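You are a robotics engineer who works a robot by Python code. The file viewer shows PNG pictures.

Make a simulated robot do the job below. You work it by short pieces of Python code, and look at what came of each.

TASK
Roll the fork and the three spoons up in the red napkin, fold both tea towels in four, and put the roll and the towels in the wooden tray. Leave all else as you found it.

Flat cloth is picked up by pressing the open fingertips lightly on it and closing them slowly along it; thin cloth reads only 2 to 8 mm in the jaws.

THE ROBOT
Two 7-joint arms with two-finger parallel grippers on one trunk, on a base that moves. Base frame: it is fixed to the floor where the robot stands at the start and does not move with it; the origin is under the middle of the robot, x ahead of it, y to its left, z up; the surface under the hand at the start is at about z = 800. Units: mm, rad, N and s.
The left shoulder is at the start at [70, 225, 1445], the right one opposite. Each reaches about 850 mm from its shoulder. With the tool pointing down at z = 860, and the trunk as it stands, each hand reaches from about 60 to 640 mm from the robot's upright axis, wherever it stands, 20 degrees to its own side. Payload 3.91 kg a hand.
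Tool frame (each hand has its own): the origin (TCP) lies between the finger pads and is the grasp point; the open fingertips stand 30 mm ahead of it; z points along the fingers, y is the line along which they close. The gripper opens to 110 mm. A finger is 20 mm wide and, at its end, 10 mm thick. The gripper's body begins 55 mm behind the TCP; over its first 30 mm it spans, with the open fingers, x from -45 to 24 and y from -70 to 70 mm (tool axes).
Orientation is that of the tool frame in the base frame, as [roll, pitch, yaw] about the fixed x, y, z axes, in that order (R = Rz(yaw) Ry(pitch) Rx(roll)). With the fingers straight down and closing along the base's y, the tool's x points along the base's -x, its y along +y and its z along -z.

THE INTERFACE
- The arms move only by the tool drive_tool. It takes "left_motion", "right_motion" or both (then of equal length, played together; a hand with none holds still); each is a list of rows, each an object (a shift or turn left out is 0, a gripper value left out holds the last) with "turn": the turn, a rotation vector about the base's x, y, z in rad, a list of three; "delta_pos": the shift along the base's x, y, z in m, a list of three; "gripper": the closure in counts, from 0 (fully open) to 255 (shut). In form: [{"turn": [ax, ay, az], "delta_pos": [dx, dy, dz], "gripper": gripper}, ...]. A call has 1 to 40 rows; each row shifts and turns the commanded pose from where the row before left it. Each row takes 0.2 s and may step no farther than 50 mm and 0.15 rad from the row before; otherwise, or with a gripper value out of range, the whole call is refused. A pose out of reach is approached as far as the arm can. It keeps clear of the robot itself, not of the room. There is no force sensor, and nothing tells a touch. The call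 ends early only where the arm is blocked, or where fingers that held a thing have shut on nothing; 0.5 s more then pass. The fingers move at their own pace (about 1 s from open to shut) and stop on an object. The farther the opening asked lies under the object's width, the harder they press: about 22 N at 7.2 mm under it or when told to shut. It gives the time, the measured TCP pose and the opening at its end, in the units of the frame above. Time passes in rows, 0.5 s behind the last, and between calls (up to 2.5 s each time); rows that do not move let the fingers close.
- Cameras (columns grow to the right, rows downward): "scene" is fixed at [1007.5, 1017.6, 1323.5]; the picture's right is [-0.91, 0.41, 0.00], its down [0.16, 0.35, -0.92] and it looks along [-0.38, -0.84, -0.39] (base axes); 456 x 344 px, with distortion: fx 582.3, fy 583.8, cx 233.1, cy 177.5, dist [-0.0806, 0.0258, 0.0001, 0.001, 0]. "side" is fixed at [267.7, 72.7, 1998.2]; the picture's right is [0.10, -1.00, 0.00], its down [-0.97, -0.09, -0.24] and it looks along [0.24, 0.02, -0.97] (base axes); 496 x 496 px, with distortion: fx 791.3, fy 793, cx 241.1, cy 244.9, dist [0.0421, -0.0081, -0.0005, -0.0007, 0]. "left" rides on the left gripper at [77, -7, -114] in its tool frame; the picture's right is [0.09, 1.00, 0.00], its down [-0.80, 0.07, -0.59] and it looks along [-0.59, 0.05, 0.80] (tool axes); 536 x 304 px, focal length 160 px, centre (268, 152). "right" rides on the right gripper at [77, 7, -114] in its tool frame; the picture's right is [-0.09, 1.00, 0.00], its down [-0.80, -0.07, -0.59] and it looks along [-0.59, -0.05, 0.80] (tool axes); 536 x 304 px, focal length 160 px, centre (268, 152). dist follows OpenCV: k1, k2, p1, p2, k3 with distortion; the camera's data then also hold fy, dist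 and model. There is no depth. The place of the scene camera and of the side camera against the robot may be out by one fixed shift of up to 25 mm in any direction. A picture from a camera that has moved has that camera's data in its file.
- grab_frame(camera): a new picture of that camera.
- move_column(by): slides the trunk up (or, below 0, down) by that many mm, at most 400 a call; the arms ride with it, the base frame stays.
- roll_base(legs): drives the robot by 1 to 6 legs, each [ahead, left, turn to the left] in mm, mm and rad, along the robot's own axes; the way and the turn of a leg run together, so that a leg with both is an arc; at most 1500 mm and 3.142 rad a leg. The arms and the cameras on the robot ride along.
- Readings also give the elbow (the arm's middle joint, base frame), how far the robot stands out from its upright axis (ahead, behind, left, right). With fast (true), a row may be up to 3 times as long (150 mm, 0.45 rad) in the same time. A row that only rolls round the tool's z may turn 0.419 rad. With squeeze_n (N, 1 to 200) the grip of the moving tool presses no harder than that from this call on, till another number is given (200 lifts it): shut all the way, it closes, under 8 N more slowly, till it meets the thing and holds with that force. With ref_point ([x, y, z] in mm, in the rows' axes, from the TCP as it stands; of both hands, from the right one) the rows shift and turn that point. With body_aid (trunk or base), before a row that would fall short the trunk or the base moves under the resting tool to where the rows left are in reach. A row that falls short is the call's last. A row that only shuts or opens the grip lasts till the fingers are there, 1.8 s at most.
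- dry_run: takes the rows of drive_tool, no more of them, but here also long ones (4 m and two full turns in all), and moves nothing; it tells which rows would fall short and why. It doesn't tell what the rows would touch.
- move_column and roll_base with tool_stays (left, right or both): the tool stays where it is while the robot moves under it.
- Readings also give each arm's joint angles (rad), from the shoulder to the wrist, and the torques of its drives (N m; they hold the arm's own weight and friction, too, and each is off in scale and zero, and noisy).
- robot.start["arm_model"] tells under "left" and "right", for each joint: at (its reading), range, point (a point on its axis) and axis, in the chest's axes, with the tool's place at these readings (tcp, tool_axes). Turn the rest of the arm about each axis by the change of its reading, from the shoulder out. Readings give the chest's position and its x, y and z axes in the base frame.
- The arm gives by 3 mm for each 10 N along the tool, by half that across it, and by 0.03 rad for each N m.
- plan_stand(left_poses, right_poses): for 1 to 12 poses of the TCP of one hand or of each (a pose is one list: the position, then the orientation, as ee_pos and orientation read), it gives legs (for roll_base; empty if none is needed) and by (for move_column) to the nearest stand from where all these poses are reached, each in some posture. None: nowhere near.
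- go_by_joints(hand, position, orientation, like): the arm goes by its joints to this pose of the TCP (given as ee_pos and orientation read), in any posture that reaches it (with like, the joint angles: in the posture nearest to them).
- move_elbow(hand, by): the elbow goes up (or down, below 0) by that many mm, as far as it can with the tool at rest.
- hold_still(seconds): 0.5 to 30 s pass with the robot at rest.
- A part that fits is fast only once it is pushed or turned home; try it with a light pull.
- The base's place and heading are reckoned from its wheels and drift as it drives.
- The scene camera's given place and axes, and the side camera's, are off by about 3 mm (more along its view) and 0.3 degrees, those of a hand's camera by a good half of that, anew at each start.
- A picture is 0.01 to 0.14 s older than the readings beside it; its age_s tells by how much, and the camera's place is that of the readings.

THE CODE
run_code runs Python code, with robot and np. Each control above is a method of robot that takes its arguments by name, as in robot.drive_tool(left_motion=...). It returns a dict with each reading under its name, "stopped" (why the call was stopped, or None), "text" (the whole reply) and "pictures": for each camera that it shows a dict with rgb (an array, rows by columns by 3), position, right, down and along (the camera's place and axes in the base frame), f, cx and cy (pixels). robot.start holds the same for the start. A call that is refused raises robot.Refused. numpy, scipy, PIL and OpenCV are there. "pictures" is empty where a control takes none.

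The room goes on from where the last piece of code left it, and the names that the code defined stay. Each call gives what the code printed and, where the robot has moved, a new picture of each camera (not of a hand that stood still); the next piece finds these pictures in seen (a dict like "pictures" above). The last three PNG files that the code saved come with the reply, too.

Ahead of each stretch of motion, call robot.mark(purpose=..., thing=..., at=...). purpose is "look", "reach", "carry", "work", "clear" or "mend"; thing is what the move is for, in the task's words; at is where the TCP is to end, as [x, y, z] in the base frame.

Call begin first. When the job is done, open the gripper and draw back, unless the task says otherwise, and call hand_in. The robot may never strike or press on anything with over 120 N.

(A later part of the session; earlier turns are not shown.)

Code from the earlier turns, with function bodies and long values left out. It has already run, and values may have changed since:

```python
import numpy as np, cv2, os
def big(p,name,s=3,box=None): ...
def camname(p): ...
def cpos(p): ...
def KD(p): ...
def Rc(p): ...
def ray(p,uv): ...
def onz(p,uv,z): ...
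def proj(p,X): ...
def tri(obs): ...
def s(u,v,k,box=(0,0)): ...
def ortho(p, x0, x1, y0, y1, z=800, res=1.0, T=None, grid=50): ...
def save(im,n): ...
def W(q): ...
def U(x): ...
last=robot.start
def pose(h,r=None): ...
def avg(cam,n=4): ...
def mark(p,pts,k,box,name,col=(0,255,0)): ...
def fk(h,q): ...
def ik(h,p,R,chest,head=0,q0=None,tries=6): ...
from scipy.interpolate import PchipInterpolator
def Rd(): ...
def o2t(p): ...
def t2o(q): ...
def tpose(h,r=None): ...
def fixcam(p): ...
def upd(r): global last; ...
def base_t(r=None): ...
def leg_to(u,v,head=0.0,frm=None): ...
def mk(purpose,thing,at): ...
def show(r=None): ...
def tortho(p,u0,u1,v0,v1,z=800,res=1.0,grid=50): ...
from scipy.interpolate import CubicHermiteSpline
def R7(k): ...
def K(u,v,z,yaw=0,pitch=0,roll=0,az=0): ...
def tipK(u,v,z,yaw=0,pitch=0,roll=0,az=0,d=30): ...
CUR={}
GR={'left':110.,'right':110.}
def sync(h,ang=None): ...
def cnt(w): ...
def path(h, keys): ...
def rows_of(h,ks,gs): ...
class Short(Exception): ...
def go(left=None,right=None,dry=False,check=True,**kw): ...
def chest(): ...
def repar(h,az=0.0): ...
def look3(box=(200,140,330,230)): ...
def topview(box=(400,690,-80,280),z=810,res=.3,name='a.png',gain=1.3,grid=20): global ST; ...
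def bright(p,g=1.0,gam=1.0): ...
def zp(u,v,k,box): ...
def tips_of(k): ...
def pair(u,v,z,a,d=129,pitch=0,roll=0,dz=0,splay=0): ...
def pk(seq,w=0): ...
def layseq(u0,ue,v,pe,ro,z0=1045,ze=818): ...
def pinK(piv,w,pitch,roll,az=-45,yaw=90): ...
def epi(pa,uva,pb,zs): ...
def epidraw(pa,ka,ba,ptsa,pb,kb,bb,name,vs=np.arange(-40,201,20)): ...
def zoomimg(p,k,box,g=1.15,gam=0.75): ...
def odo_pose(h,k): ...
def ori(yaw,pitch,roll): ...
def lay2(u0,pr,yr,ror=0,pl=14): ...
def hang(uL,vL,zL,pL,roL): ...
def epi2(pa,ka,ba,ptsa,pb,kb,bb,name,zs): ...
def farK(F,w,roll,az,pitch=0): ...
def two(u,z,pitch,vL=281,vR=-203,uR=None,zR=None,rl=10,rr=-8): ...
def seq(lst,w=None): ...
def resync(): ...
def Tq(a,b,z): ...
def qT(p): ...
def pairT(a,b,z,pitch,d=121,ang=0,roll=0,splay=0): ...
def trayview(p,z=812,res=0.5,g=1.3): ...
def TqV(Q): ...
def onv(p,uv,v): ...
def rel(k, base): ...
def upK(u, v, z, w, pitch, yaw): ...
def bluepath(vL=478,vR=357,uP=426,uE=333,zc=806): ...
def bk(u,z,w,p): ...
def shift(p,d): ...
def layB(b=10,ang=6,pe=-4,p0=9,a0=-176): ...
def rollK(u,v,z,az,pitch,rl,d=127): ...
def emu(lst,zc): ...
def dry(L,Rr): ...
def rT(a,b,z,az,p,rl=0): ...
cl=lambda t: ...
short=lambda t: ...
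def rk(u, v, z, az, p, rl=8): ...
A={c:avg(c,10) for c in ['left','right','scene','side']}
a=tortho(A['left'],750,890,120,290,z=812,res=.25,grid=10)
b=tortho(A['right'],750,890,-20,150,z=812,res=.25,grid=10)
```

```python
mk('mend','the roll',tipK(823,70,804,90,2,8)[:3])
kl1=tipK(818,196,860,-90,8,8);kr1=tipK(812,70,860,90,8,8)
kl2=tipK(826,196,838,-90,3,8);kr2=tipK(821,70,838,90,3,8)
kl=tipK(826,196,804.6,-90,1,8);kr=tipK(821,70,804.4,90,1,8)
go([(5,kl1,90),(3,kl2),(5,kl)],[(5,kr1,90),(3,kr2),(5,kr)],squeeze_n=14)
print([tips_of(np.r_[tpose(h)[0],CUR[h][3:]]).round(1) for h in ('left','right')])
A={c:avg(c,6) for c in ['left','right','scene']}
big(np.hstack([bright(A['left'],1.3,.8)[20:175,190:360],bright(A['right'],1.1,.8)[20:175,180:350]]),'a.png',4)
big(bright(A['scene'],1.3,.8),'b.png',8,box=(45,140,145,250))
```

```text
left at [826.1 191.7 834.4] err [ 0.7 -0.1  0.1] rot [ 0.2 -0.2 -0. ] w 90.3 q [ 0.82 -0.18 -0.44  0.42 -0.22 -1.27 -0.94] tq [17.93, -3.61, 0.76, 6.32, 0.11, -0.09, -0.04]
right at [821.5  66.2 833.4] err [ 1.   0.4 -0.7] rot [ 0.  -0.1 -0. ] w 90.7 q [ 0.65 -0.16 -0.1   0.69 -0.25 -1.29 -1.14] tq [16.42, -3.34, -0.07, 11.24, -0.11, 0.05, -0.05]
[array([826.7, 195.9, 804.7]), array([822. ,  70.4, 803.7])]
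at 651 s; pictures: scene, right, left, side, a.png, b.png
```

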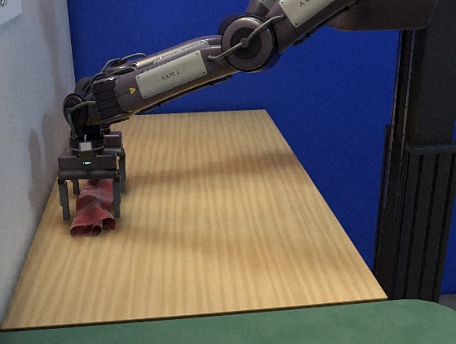

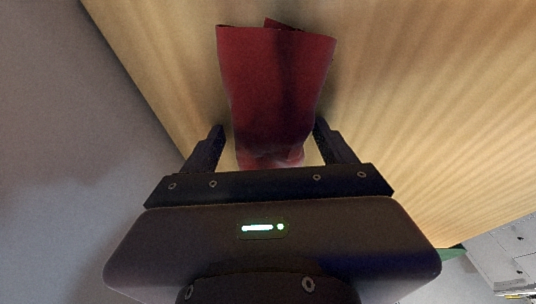

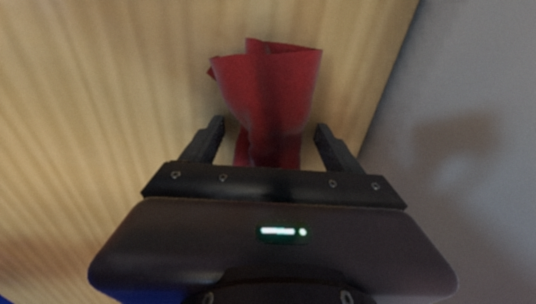

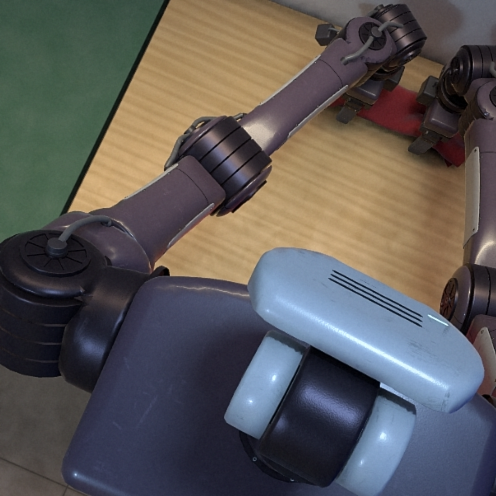

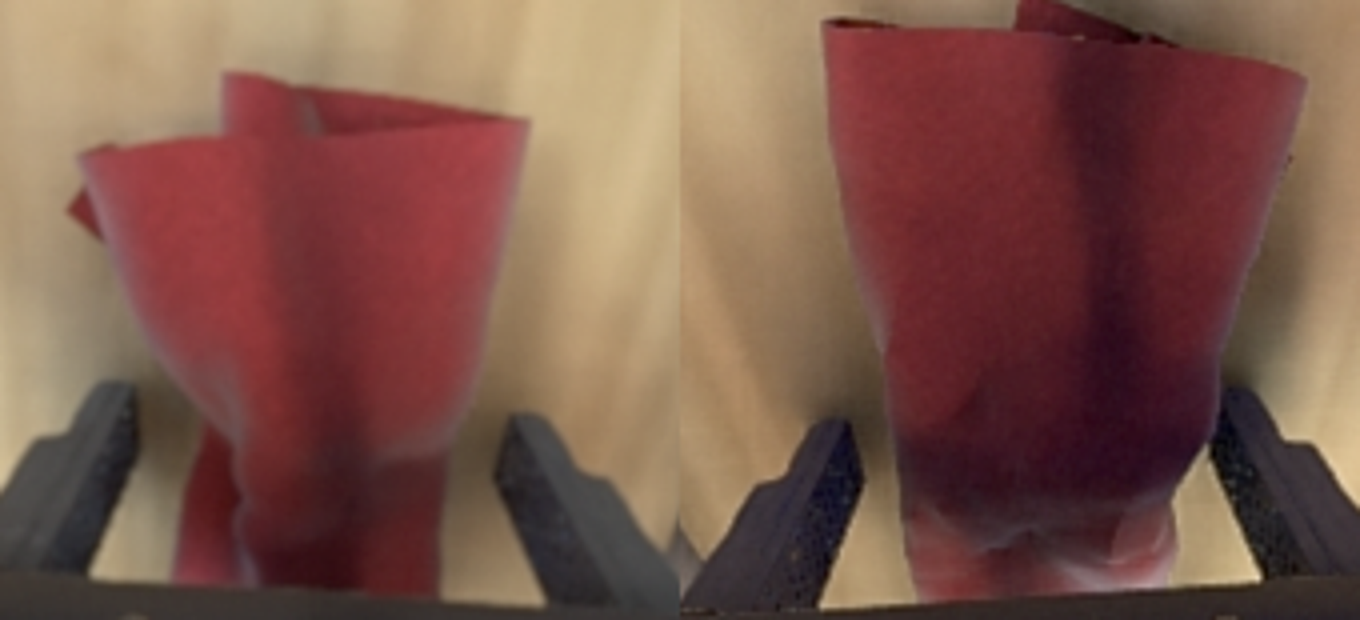

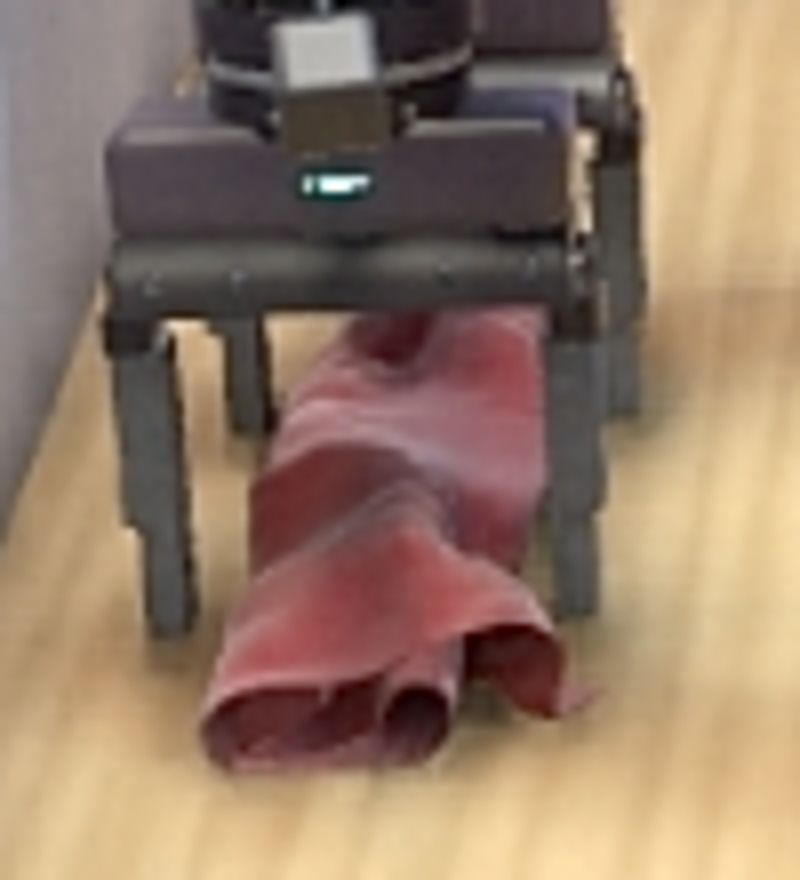

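```python
show()
print(GR)
```

```text
left [826.1 191.7 834.4] z [ 0.02  0.14 -0.99] y [ 1.   -0.    0.02] w 90.3 q [ 0.82 -0.18 -0.44  0.42 -0.22 -1.27 -0.94] tq [17.93, -3.61, 0.76, 6.32, 0.11, -0.09, -0.04]
right [821.5  66.2 833.4] z [ 0.02  0.14 -0.99] y [-1.    0.   -0.02] w 90.7 q [ 0.65 -0.16 -0.1   0.69 -0.25 -1.29 -1.14] tq [16.42, -3.34, -0.07, 11.24, -0.11, 0.05, -0.05]
t 650.6 base [216.02 122.72   0.01] chest z 1345.9
{'left': 90, 'right': 90}
at 651 s; pictures: none, as the robot has not moved
```

```python
A={c:avg(c,4) for c in ('left','right','side','scene')}
from PIL import Image
def sv(name,arr,k=2):
    im=Image.fromarray(arr);im=im.resize((int(im.width*k),int(im.height*k)),Image.LANCZOS);im.save(name)
g=lambda a,gm=0.6:(255*(a/255.)**gm).astype(np.uint8)
sv('l.png',g(A['left']['rgb']),2.4);sv('r.png',g(A['right']['rgb']),2.4);sv('s.png',g(A['side']['rgb']),2)
print(CUR,[tips_of(h) if False else None for h in CUR])
```

```text
{'left': array([825.48, 191.83, 834.3 , -90.  ,   1.  ,   8.  ,   0.  ]), 'right': array([820.48,  65.83, 834.1 ,  90.  ,   1.  ,   8.  ,   0.  ])} [None, None]
at 651 s; pictures: l.png, r.png, s.png
```

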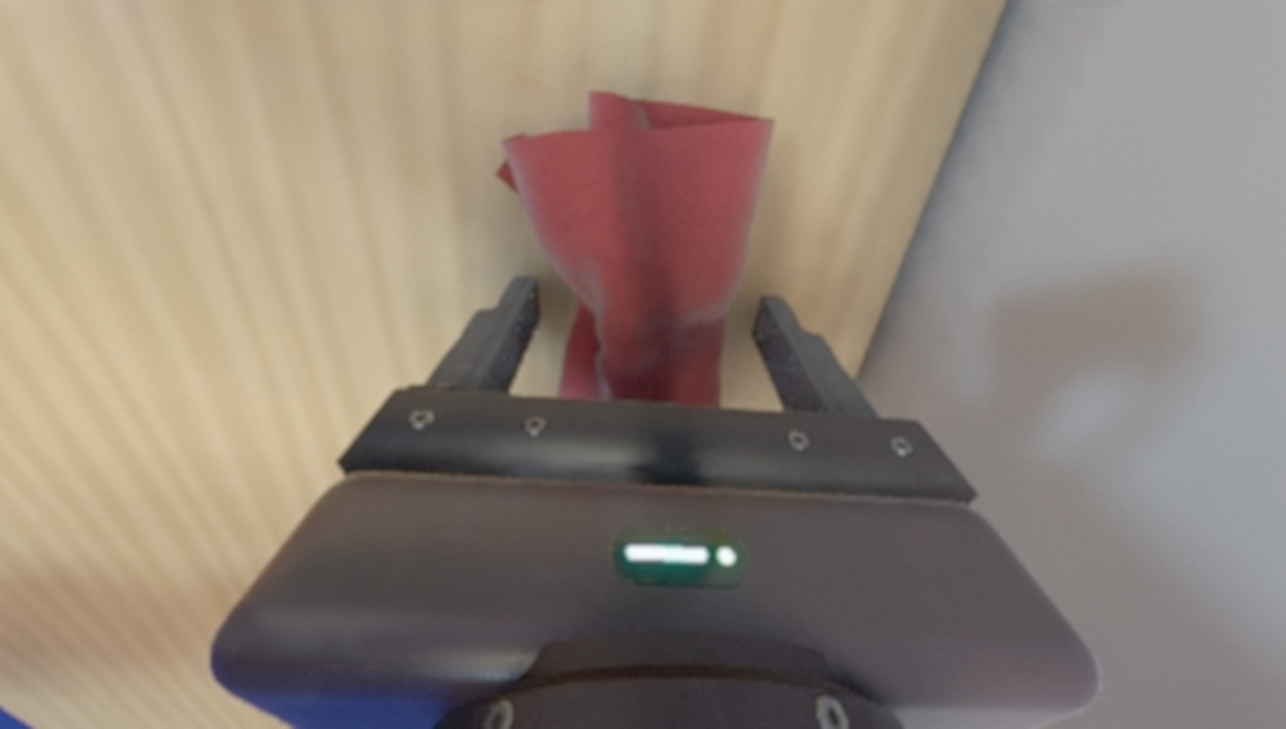

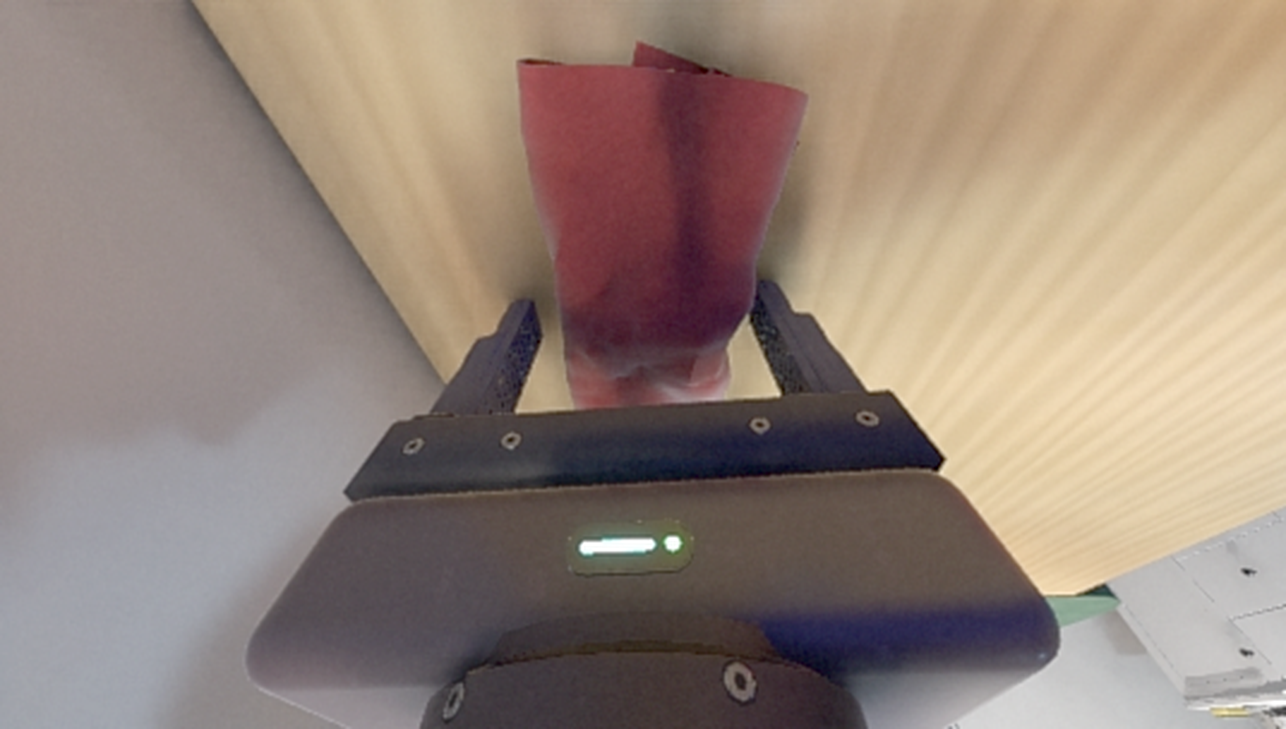

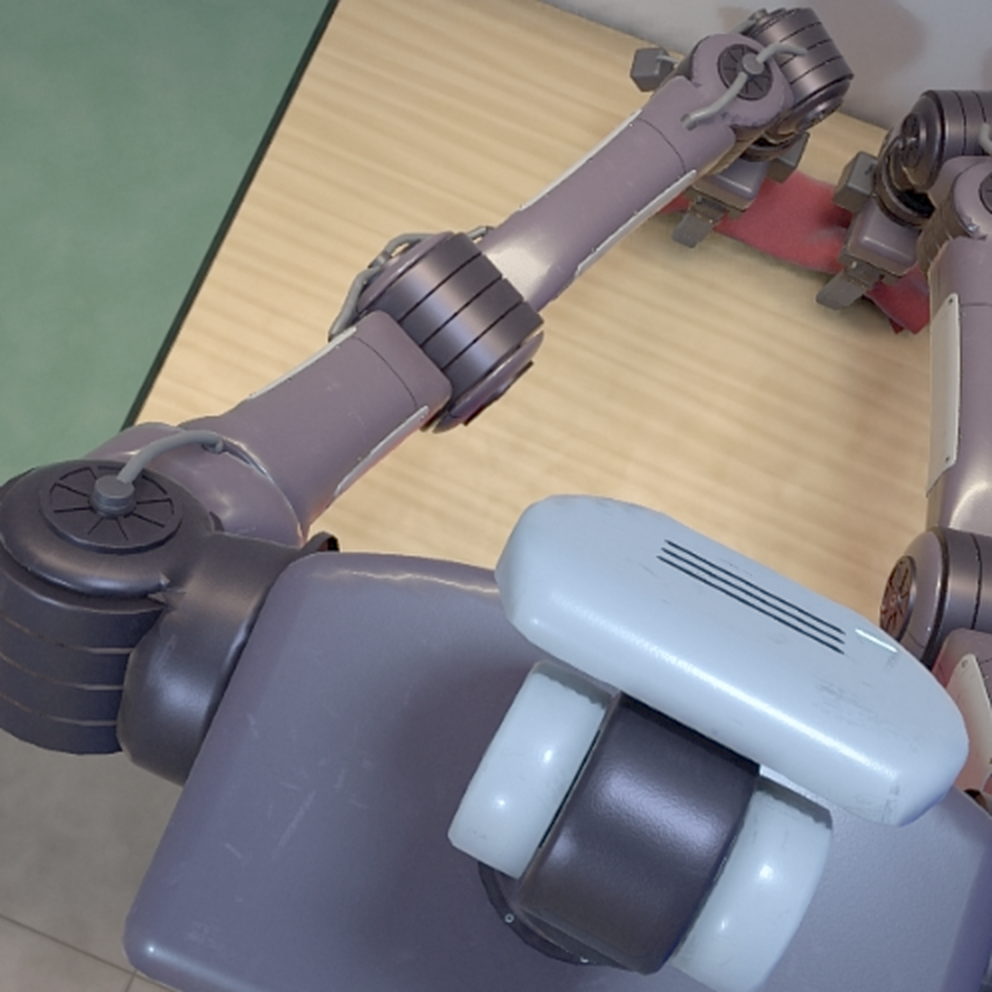

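```python
mk('mend','the roll in the red napkin',(826,196,832))
r=go([(2,tipK(826,196,802.2,-90,1,8),90),(12,None,(20,)),(6,None,(0,)),(5,None,0)],
     [(2,tipK(821,70,802.6,90,1,8),90),(12,None,(20,)),(6,None,(0,)),(5,None,0)],squeeze_n=14)
show()
A={c:avg(c,3) for c in ('left','right','side')}
sv('l.png',g(A['left']['rgb']),2.4);sv('r.png',g(A['right']['rgb']),2.4);sv('s.png',g(A['side']['rgb'][30:230,290:496]),5)
```

```text
left at [825.7 191.7 832.7] err [ 0.2 -0.1  0.8] rot [ 0.1  0.2 -0.5] w 25.2 q [ 0.84 -0.19 -0.44  0.38 -0.22 -1.25 -0.95] tq [16.84, -2.96, 0.78, 5.62, 0.49, 0.23, 0.1]
right at [821.1  65.9 832.4] err [0.6 0.1 0.1] rot [-0.2 -0.3 -0.1] w 19.6 q [ 0.65 -0.16 -0.11  0.69 -0.25 -1.28 -1.14] tq [15.33, -4.05, -0.33, 9.82, -0.4, -0.22, -0.11]
left [825.7 191.7 832.7] z [ 0.01  0.14 -0.99] y [ 1.   -0.01  0.01] w 25.2 q [ 0.84 -0.19 -0.44  0.38 -0.22 -1.25 -0.95] tq [16.84, -2.96, 0.78, 5.62, 0.49, 0.23, 0.1]
right [821.1  65.9 832.4] z [ 0.02  0.14 -0.99] y [-1.    0.01 -0.02] w 19.6 q [ 0.65 -0.16 -0.11  0.69 -0.25 -1.28 -1.14] tq [15.33, -4.05, -0.33, 9.82, -0.4, -0.22, -0.11]
t 663.4 base [216.02 122.72   0.01] chest z 1345.9
at 663 s; pictures: scene, right, left, side, l.png, r.png, s.png
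```

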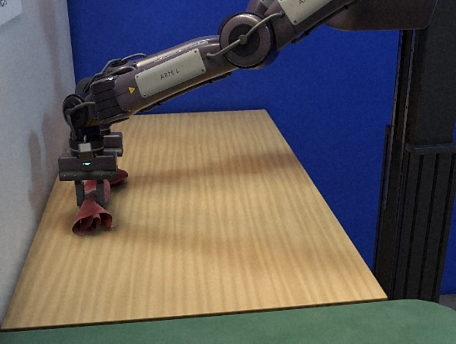

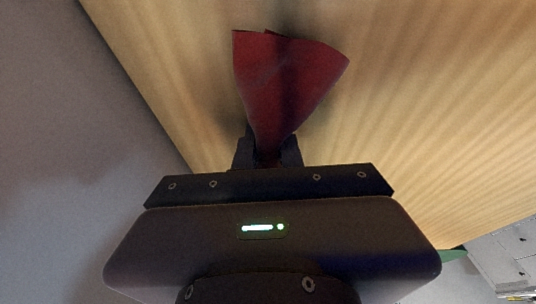

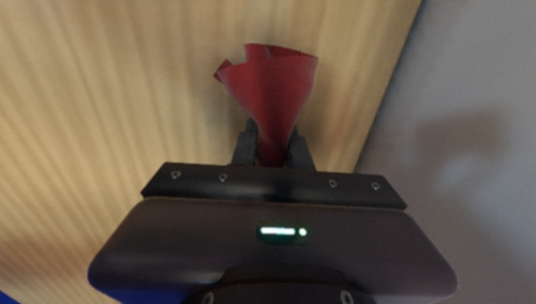

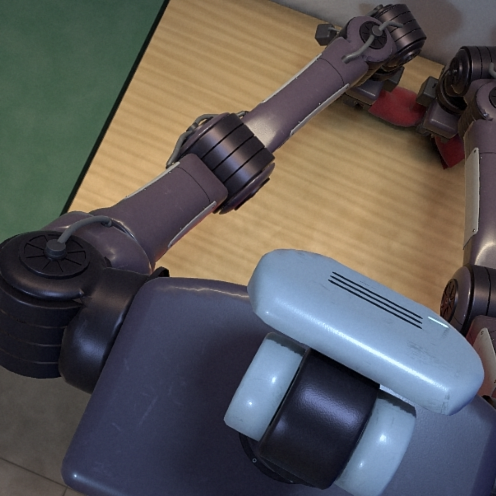

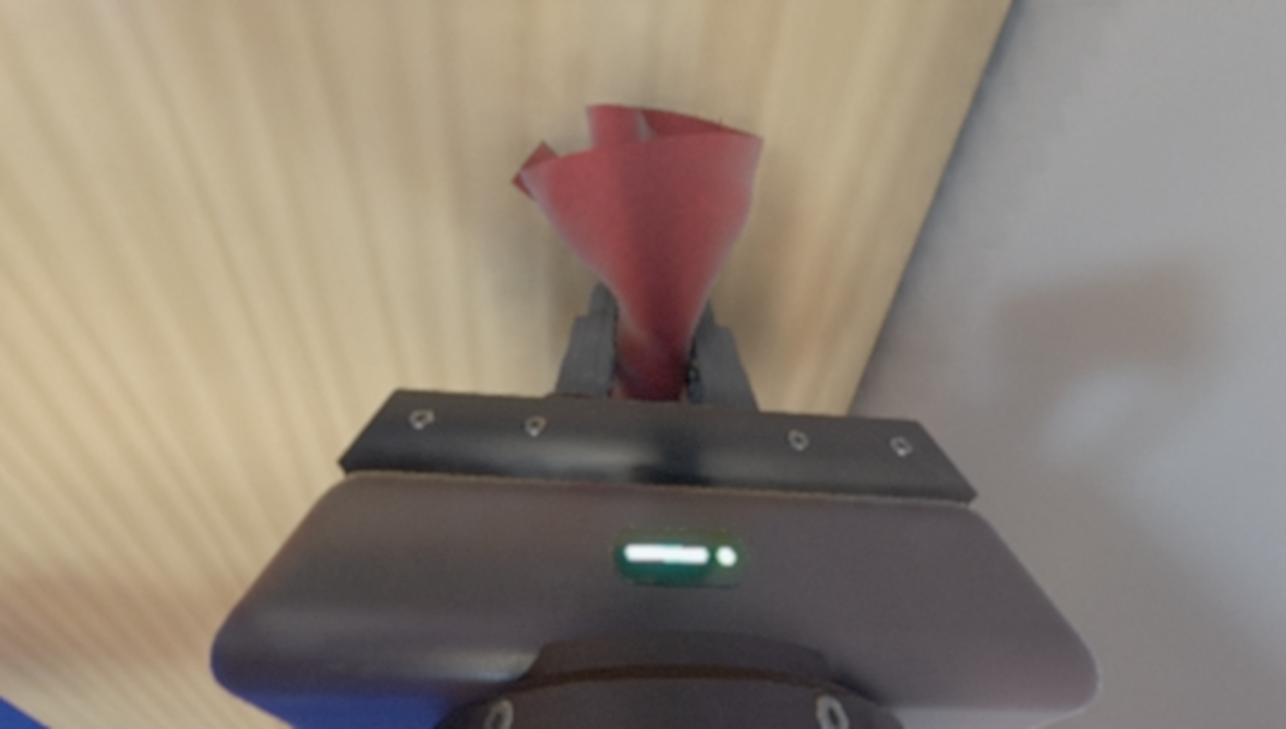

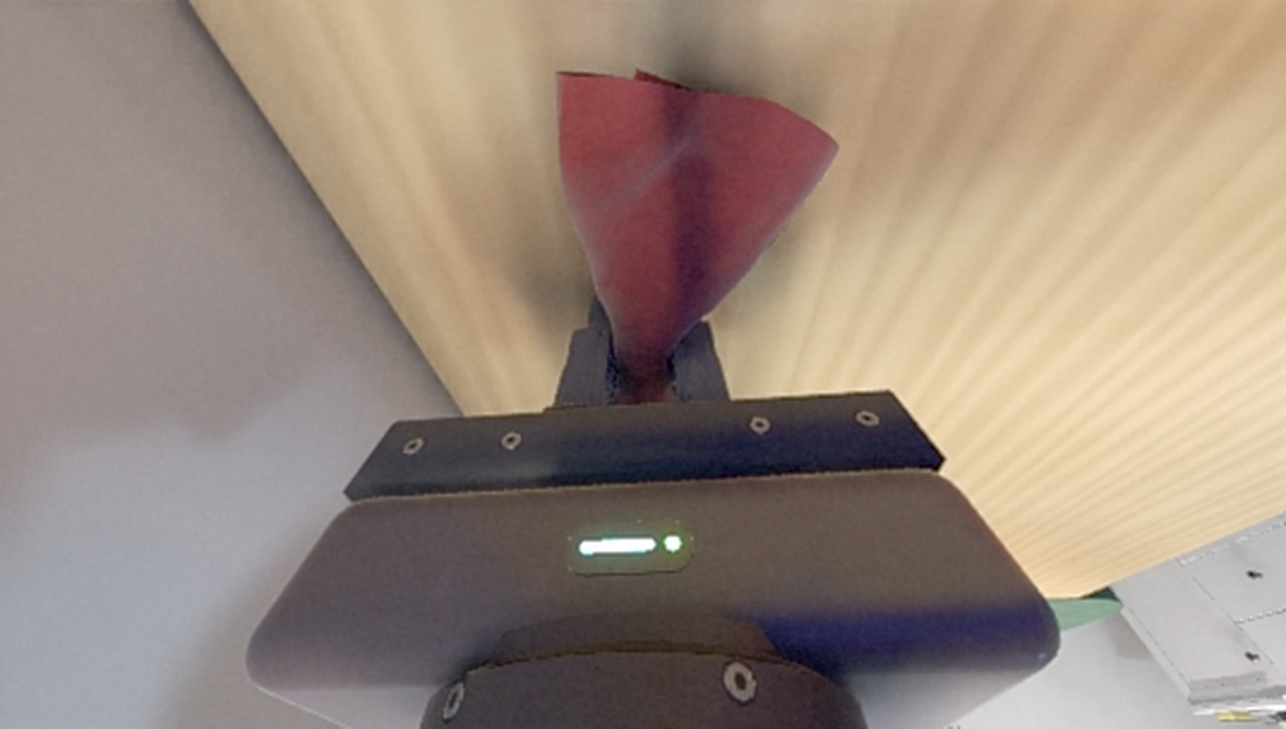

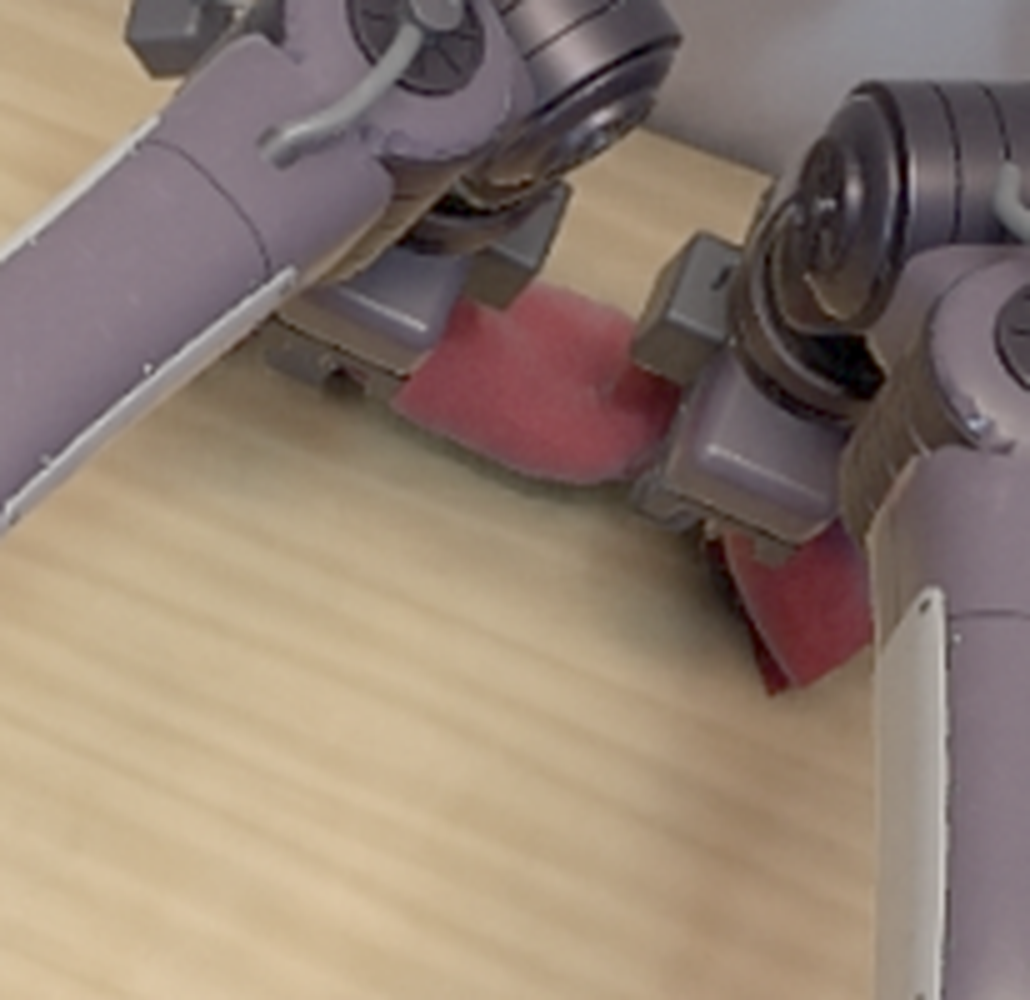

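```python
r=robot.grab_frame(camera='scene');print(r['left_gripper_width'],r['right_gripper_width'])
r=go([(5,None,0)],[(5,None,0)],squeeze_n=22)
for i in range(3):
    r=robot.grab_frame(camera='scene');print(r['time_s'],r['left_gripper_width'],r['right_gripper_width'])
A={c:avg(c,4) for c in ('left','right','scene')}
sv('l.png',g(A['left']['rgb'][20:190,180:360]),5);sv('r.png',g(A['right']['rgb'][10:190,190:370]),5);sv('s.png',g(A['scene']['rgb'][140:260,40:160]),8)
```

```text
Traceback (most recent call last):
  File "code254", line 1, in <module>
    r=robot.grab_frame(camera='scene');print(r['left_gripper_width'],r['right_gripper_width'])
                                             ~^^^^^^^^^^^^^^^^^^^^^^
KeyError: 'left_gripper_width'
at 663 s; pictures: none, as the robot has not moved
```

```python
r=go([(6,None,0)],[(6,None,0)],squeeze_n=22)
A={c:avg(c,4) for c in ('left','right','scene')}
sv('l.png',g(A['left']['rgb'][20:190,180:360]),5);sv('r.png',g(A['right']['rgb'][10:190,190:370]),5);sv('s.png',g(A['scene']['rgb'][140:260,40:160]),8)
```

```text
left at [825.9 191.5 832.7] err [ 0.4 -0.3  0.8] rot [ 0.1  0.4 -0.5] w 24.8 q [ 0.85 -0.19 -0.44  0.37 -0.22 -1.25 -0.96] tq [17.3, -3.8, 1.01, 5.8, 0.44, 0.59, 0.2]
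right at [821.2  65.7 832.4] err [ 0.8 -0.2  0.1] rot [-0.2 -0.3 -0.1] w 19.2 q [ 0.65 -0.16 -0.11  0.69 -0.25 -1.28 -1.14] tq [15.44, -4.36, -0.32, 10.04, -0.56, -0.27, -0.12]
at 665 s; pictures: scene, side, l.png, r.png, s.png
```

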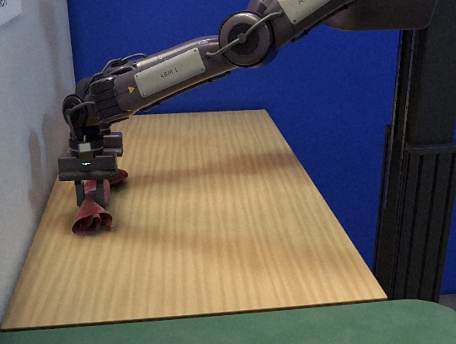

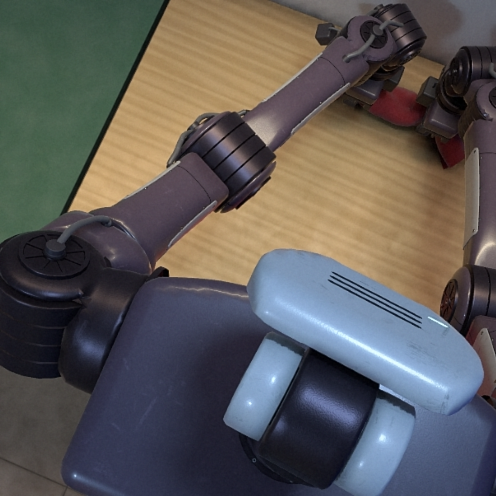

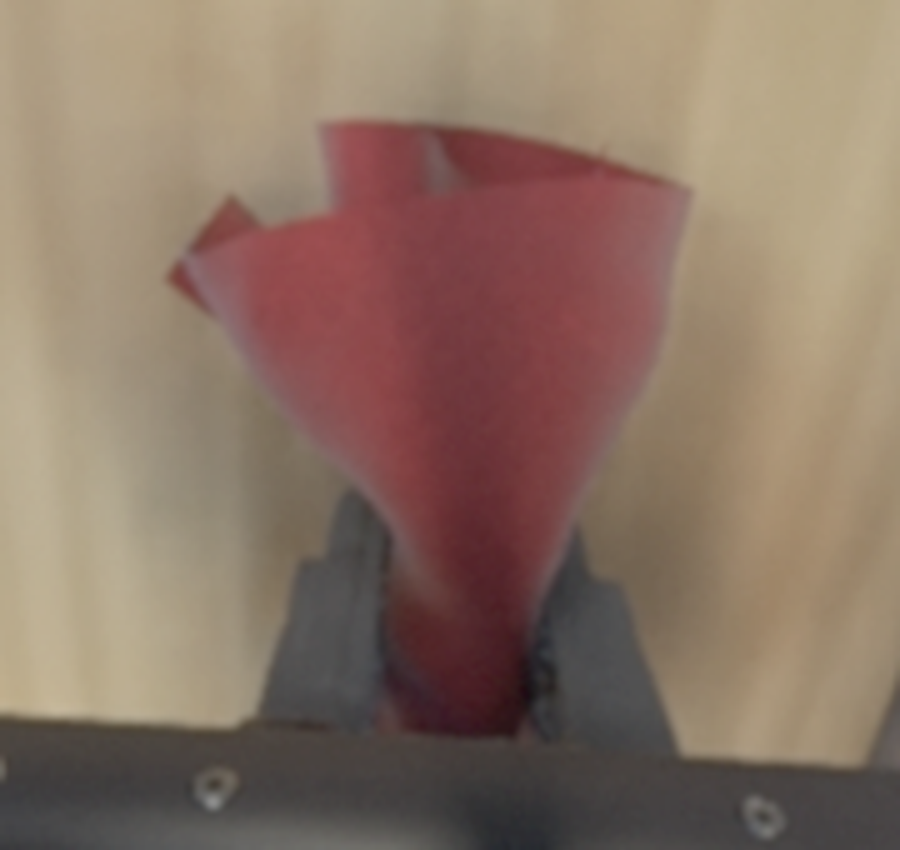

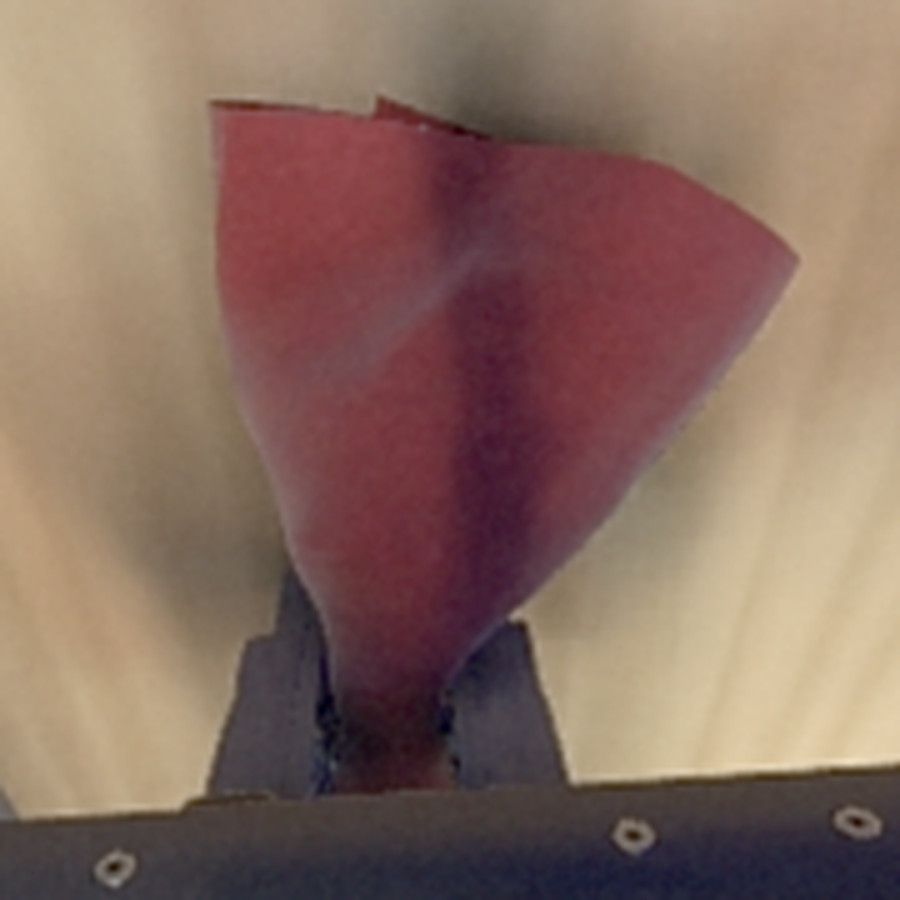

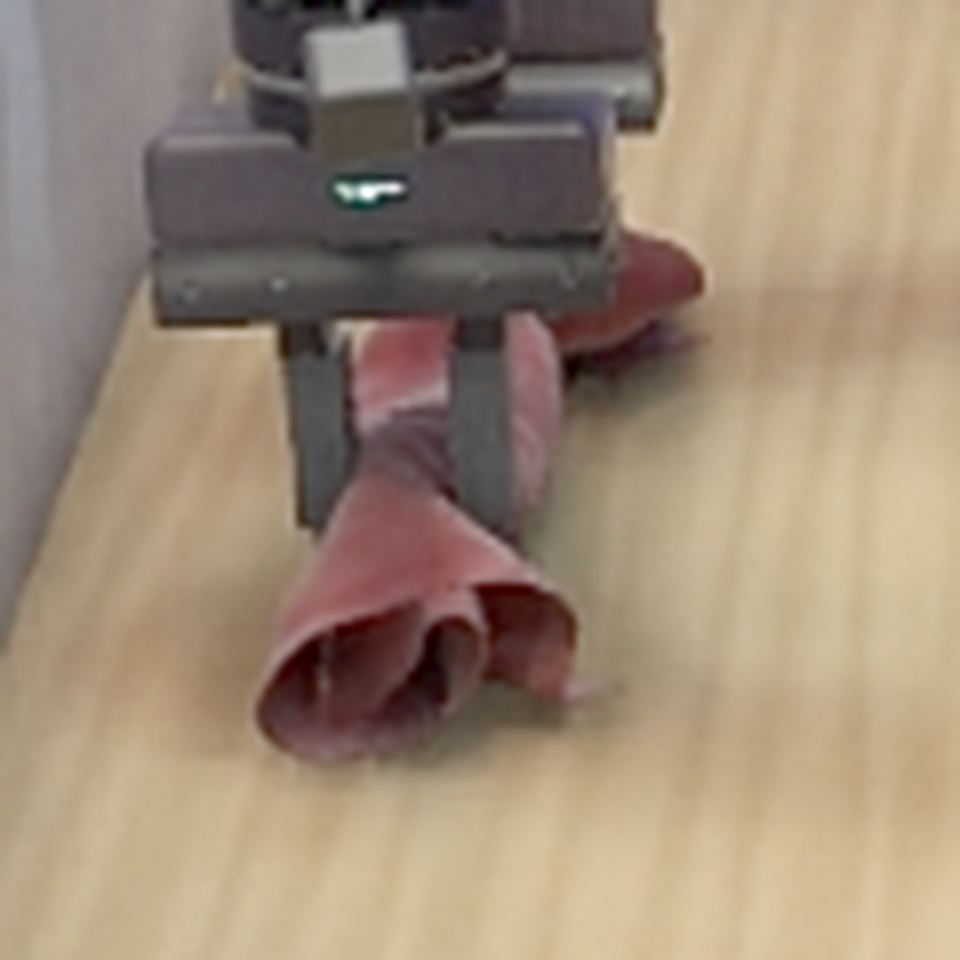

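```python
def rk(u,v,z,az,p,rl=8):
    c,s_=np.cos(np.radians(az)),np.sin(np.radians(az));o=[]
    for (du,dv),yw in (((2.5,63),-90),((-2.5,-63),90)):
        dz=du*np.sin(np.radians(p-1));du=du*np.cos(np.radians(p-1))
        o.append(tipK(u+du*c-dv*s_,v+du*s_+dv*c,z+dz,yw,p,rl,az))
    return tuple(o)
mk('carry','the roll in the red napkin',(815,196,850))
r=go(*seq([(7,rk(815,133,822,0,6))],0))
A={c:avg(c,4) for c in ('left','right','scene')}
sv('l.png',g(A['left']['rgb'][20:190,180:360]),5);sv('r.png',g(A['right']['rgb'][10:190,190:370]),5);sv('s.png',g(A['scene']['rgb'][130:250,40:160]),8)
```

```text
left at [812.3 192.8 852. ] err [-2.1  0.9  0.2] rot [ 0.2  0.4 -0.2] w 24.4 q [ 0.64 -0.08 -0.49  0.81 -0.28 -1.38 -0.86] tq [17.74, -4.24, 1.8, 7.75, 0.58, 0.68, 0.16]
right at [809.7  65.3 850.8] err [ 0.3 -0.5 -0.5] rot [ 0.  -0.3 -0.1] w 17.4 q [ 0.49 -0.13 -0.15  0.97 -0.27 -1.33 -1.09] tq [15.4, -4.48, -0.9, 11.38, -0.55, -0.15, -0.22]
at 669 s; pictures: scene, right, left, side, l.png, r.png, s.png
```

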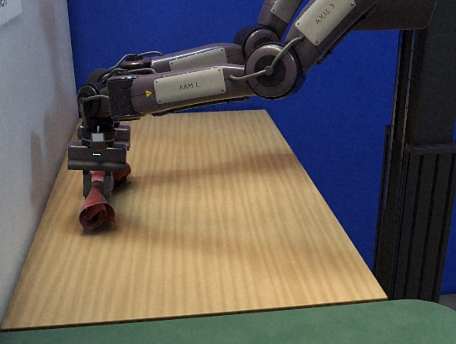

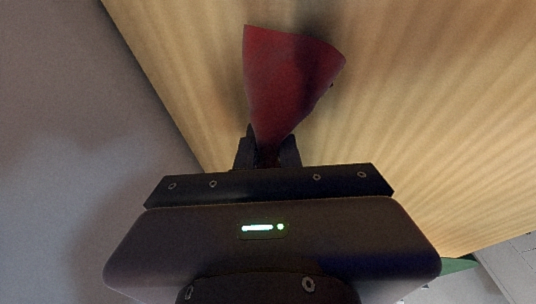

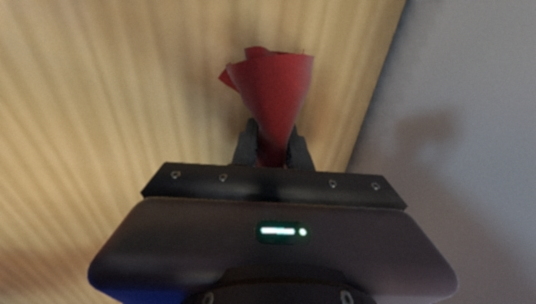

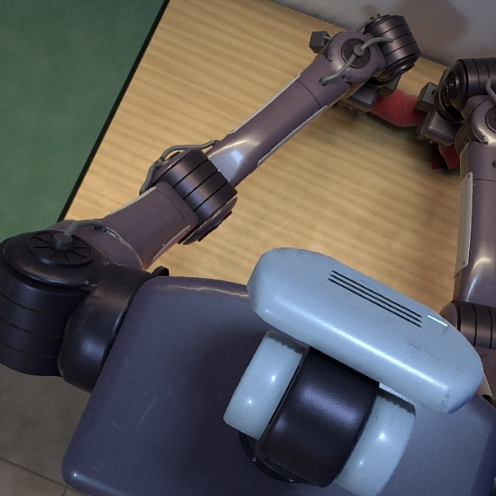

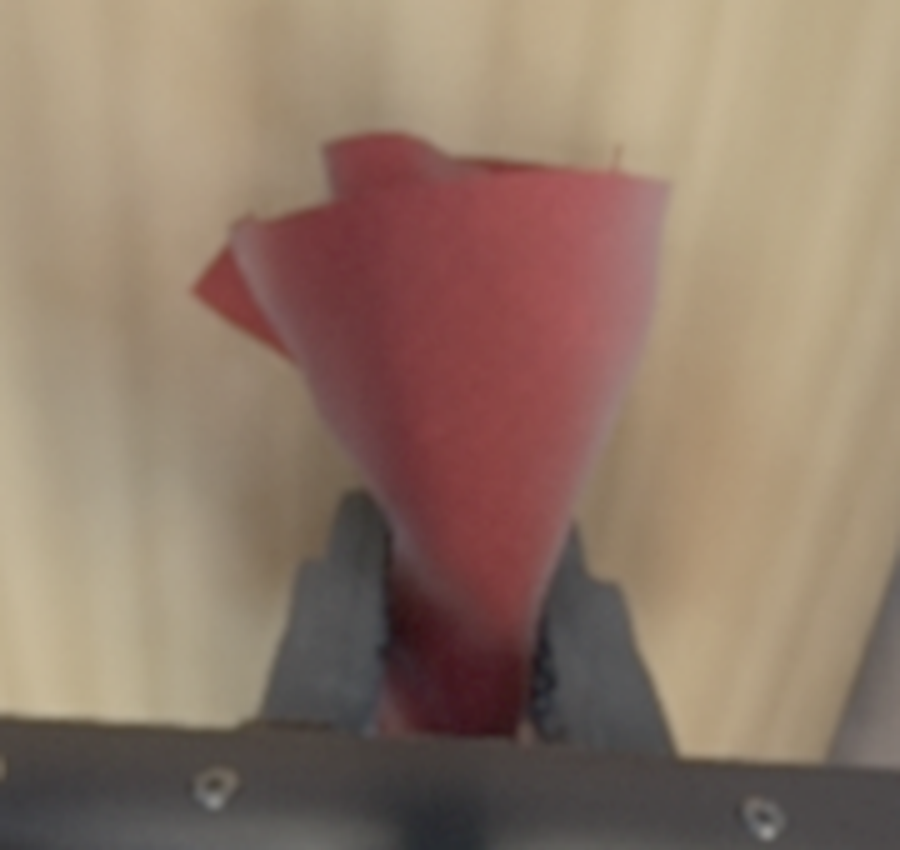

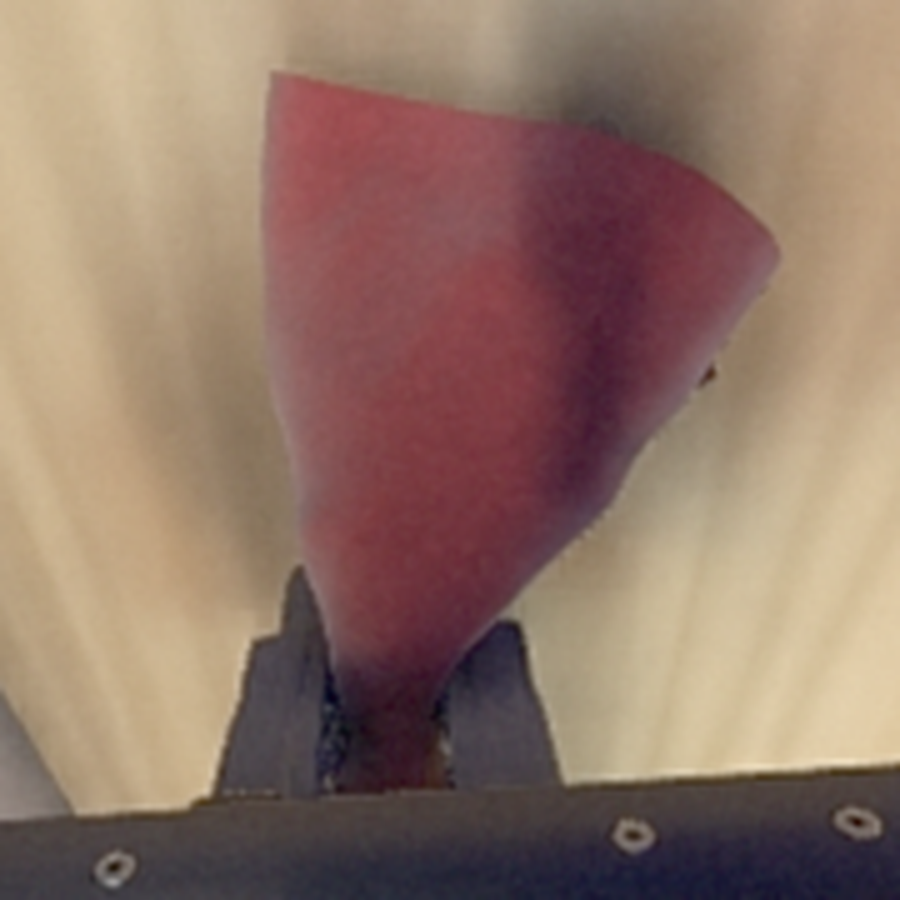

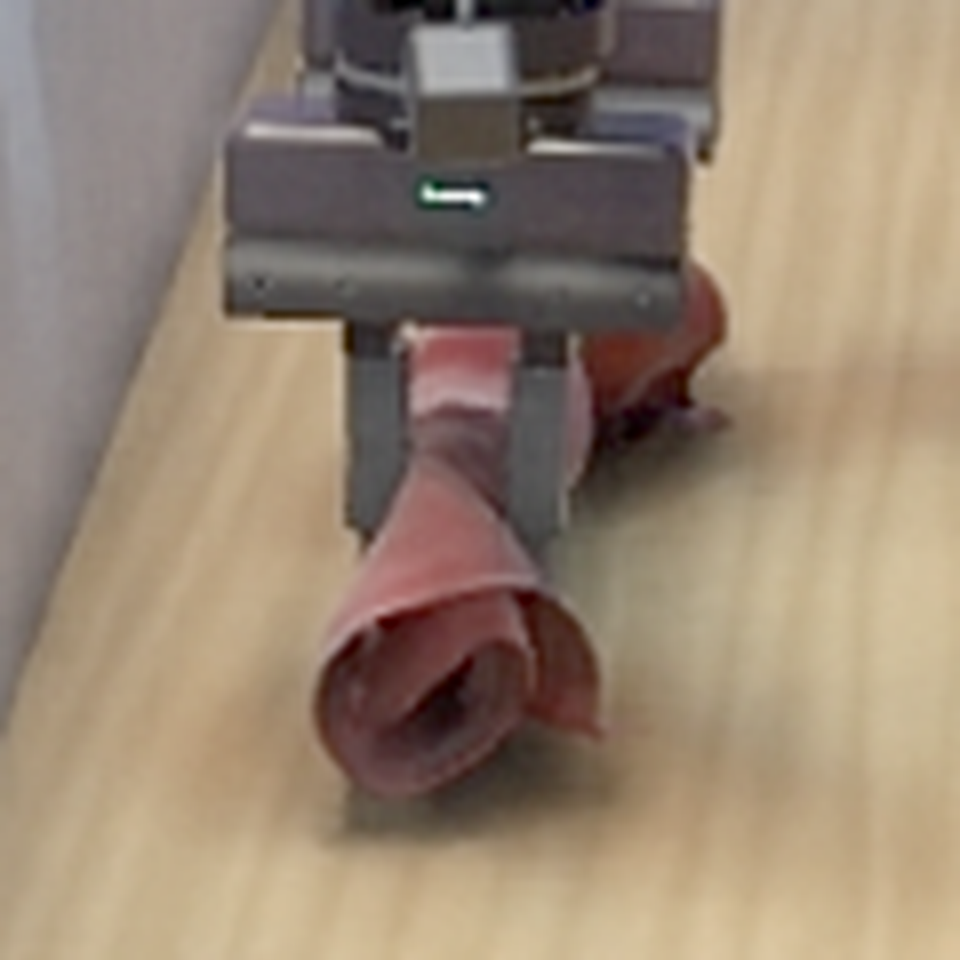

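```python
plan=[(8,rk(770,130,835,-8,18)),(8,rk(735,120,845,-40,26)),(10,rk(720,105,860,-82,28))]
go(*seq(plan,0),dry=True)
print(Tq(0,-130,812))
```

```text
26 every row is in reach
[536.22 917.43 812.  ]
at 669 s; pictures: scene, side
```

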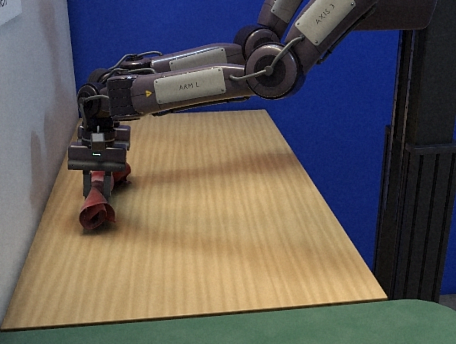

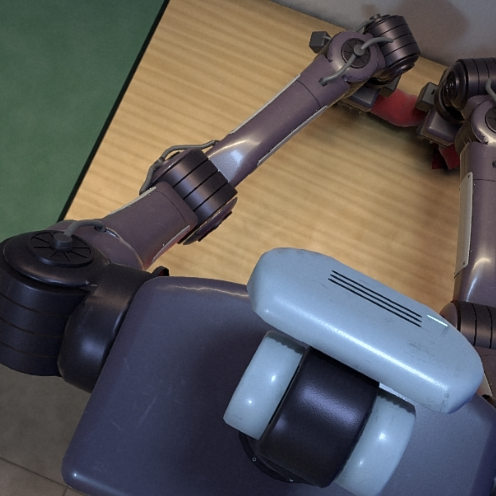

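```python
def dense(p0,keys,w=0,f=rk):
    ts=[0];P=[p0]
    for n,q in keys: ts.append(ts[-1]+n);P.append(q)
    ts=np.array(ts,float);P=np.array(P,float)
    d=PchipInterpolator(ts,P).derivative()(ts);d[0]*=0;d[-1]*=0
    sp=CubicHermiteSpline(ts,P,d)
    return seq([(1,f(*sp(i+1))) for i in range(int(ts[-1]))],w)
P0=(815,133,822,0,6)
keys=[(9,(775,122,835,-12,18)),(9,(742,92,848,-48,25)),(11,(732,65,868,-81.5,27))]
L,Rr=dense(P0,keys)
go(L,Rr,dry=True)
mk('carry','the roll in the red napkin',rk(*keys[-1][1])[0][:3])
r=go(L,Rr);P0=keys[-1][1]
A={c:avg(c,3) for c in ('left','right','scene','side')}
sv('l.png',g(A['left']['rgb']),2.2);sv('r.png',g(A['right']['rgb']),2.2);sv('s.png',g(A['scene']['rgb'][90:270,30:270]),5)
```

```text
29 every row is in reach
left at [788.   85.5 896.1] err [-1.   0.5  0.5] rot [ 0.1 -0.   0.1] w 24.1 q [ 0.68  0.06 -0.64  0.98 -1.   -0.74 -1.47] tq [15.2, -5.13, 3.1, 6.28, -0.41, 0.76, -0.15]
right at [662.5  70.6 892.8] err [-1.2 -0.2 -0.6] rot [-0.3  0.  -0.3] w 16.3 q [ 0.46  0.21 -1.14  1.5   0.38 -1.84  0.54] tq [12.85, -4.43, 6.19, 11.32, 0.39, 0.59, -0.26]
at 676 s; pictures: scene, right, left, side, l.png, r.png, s.png
```

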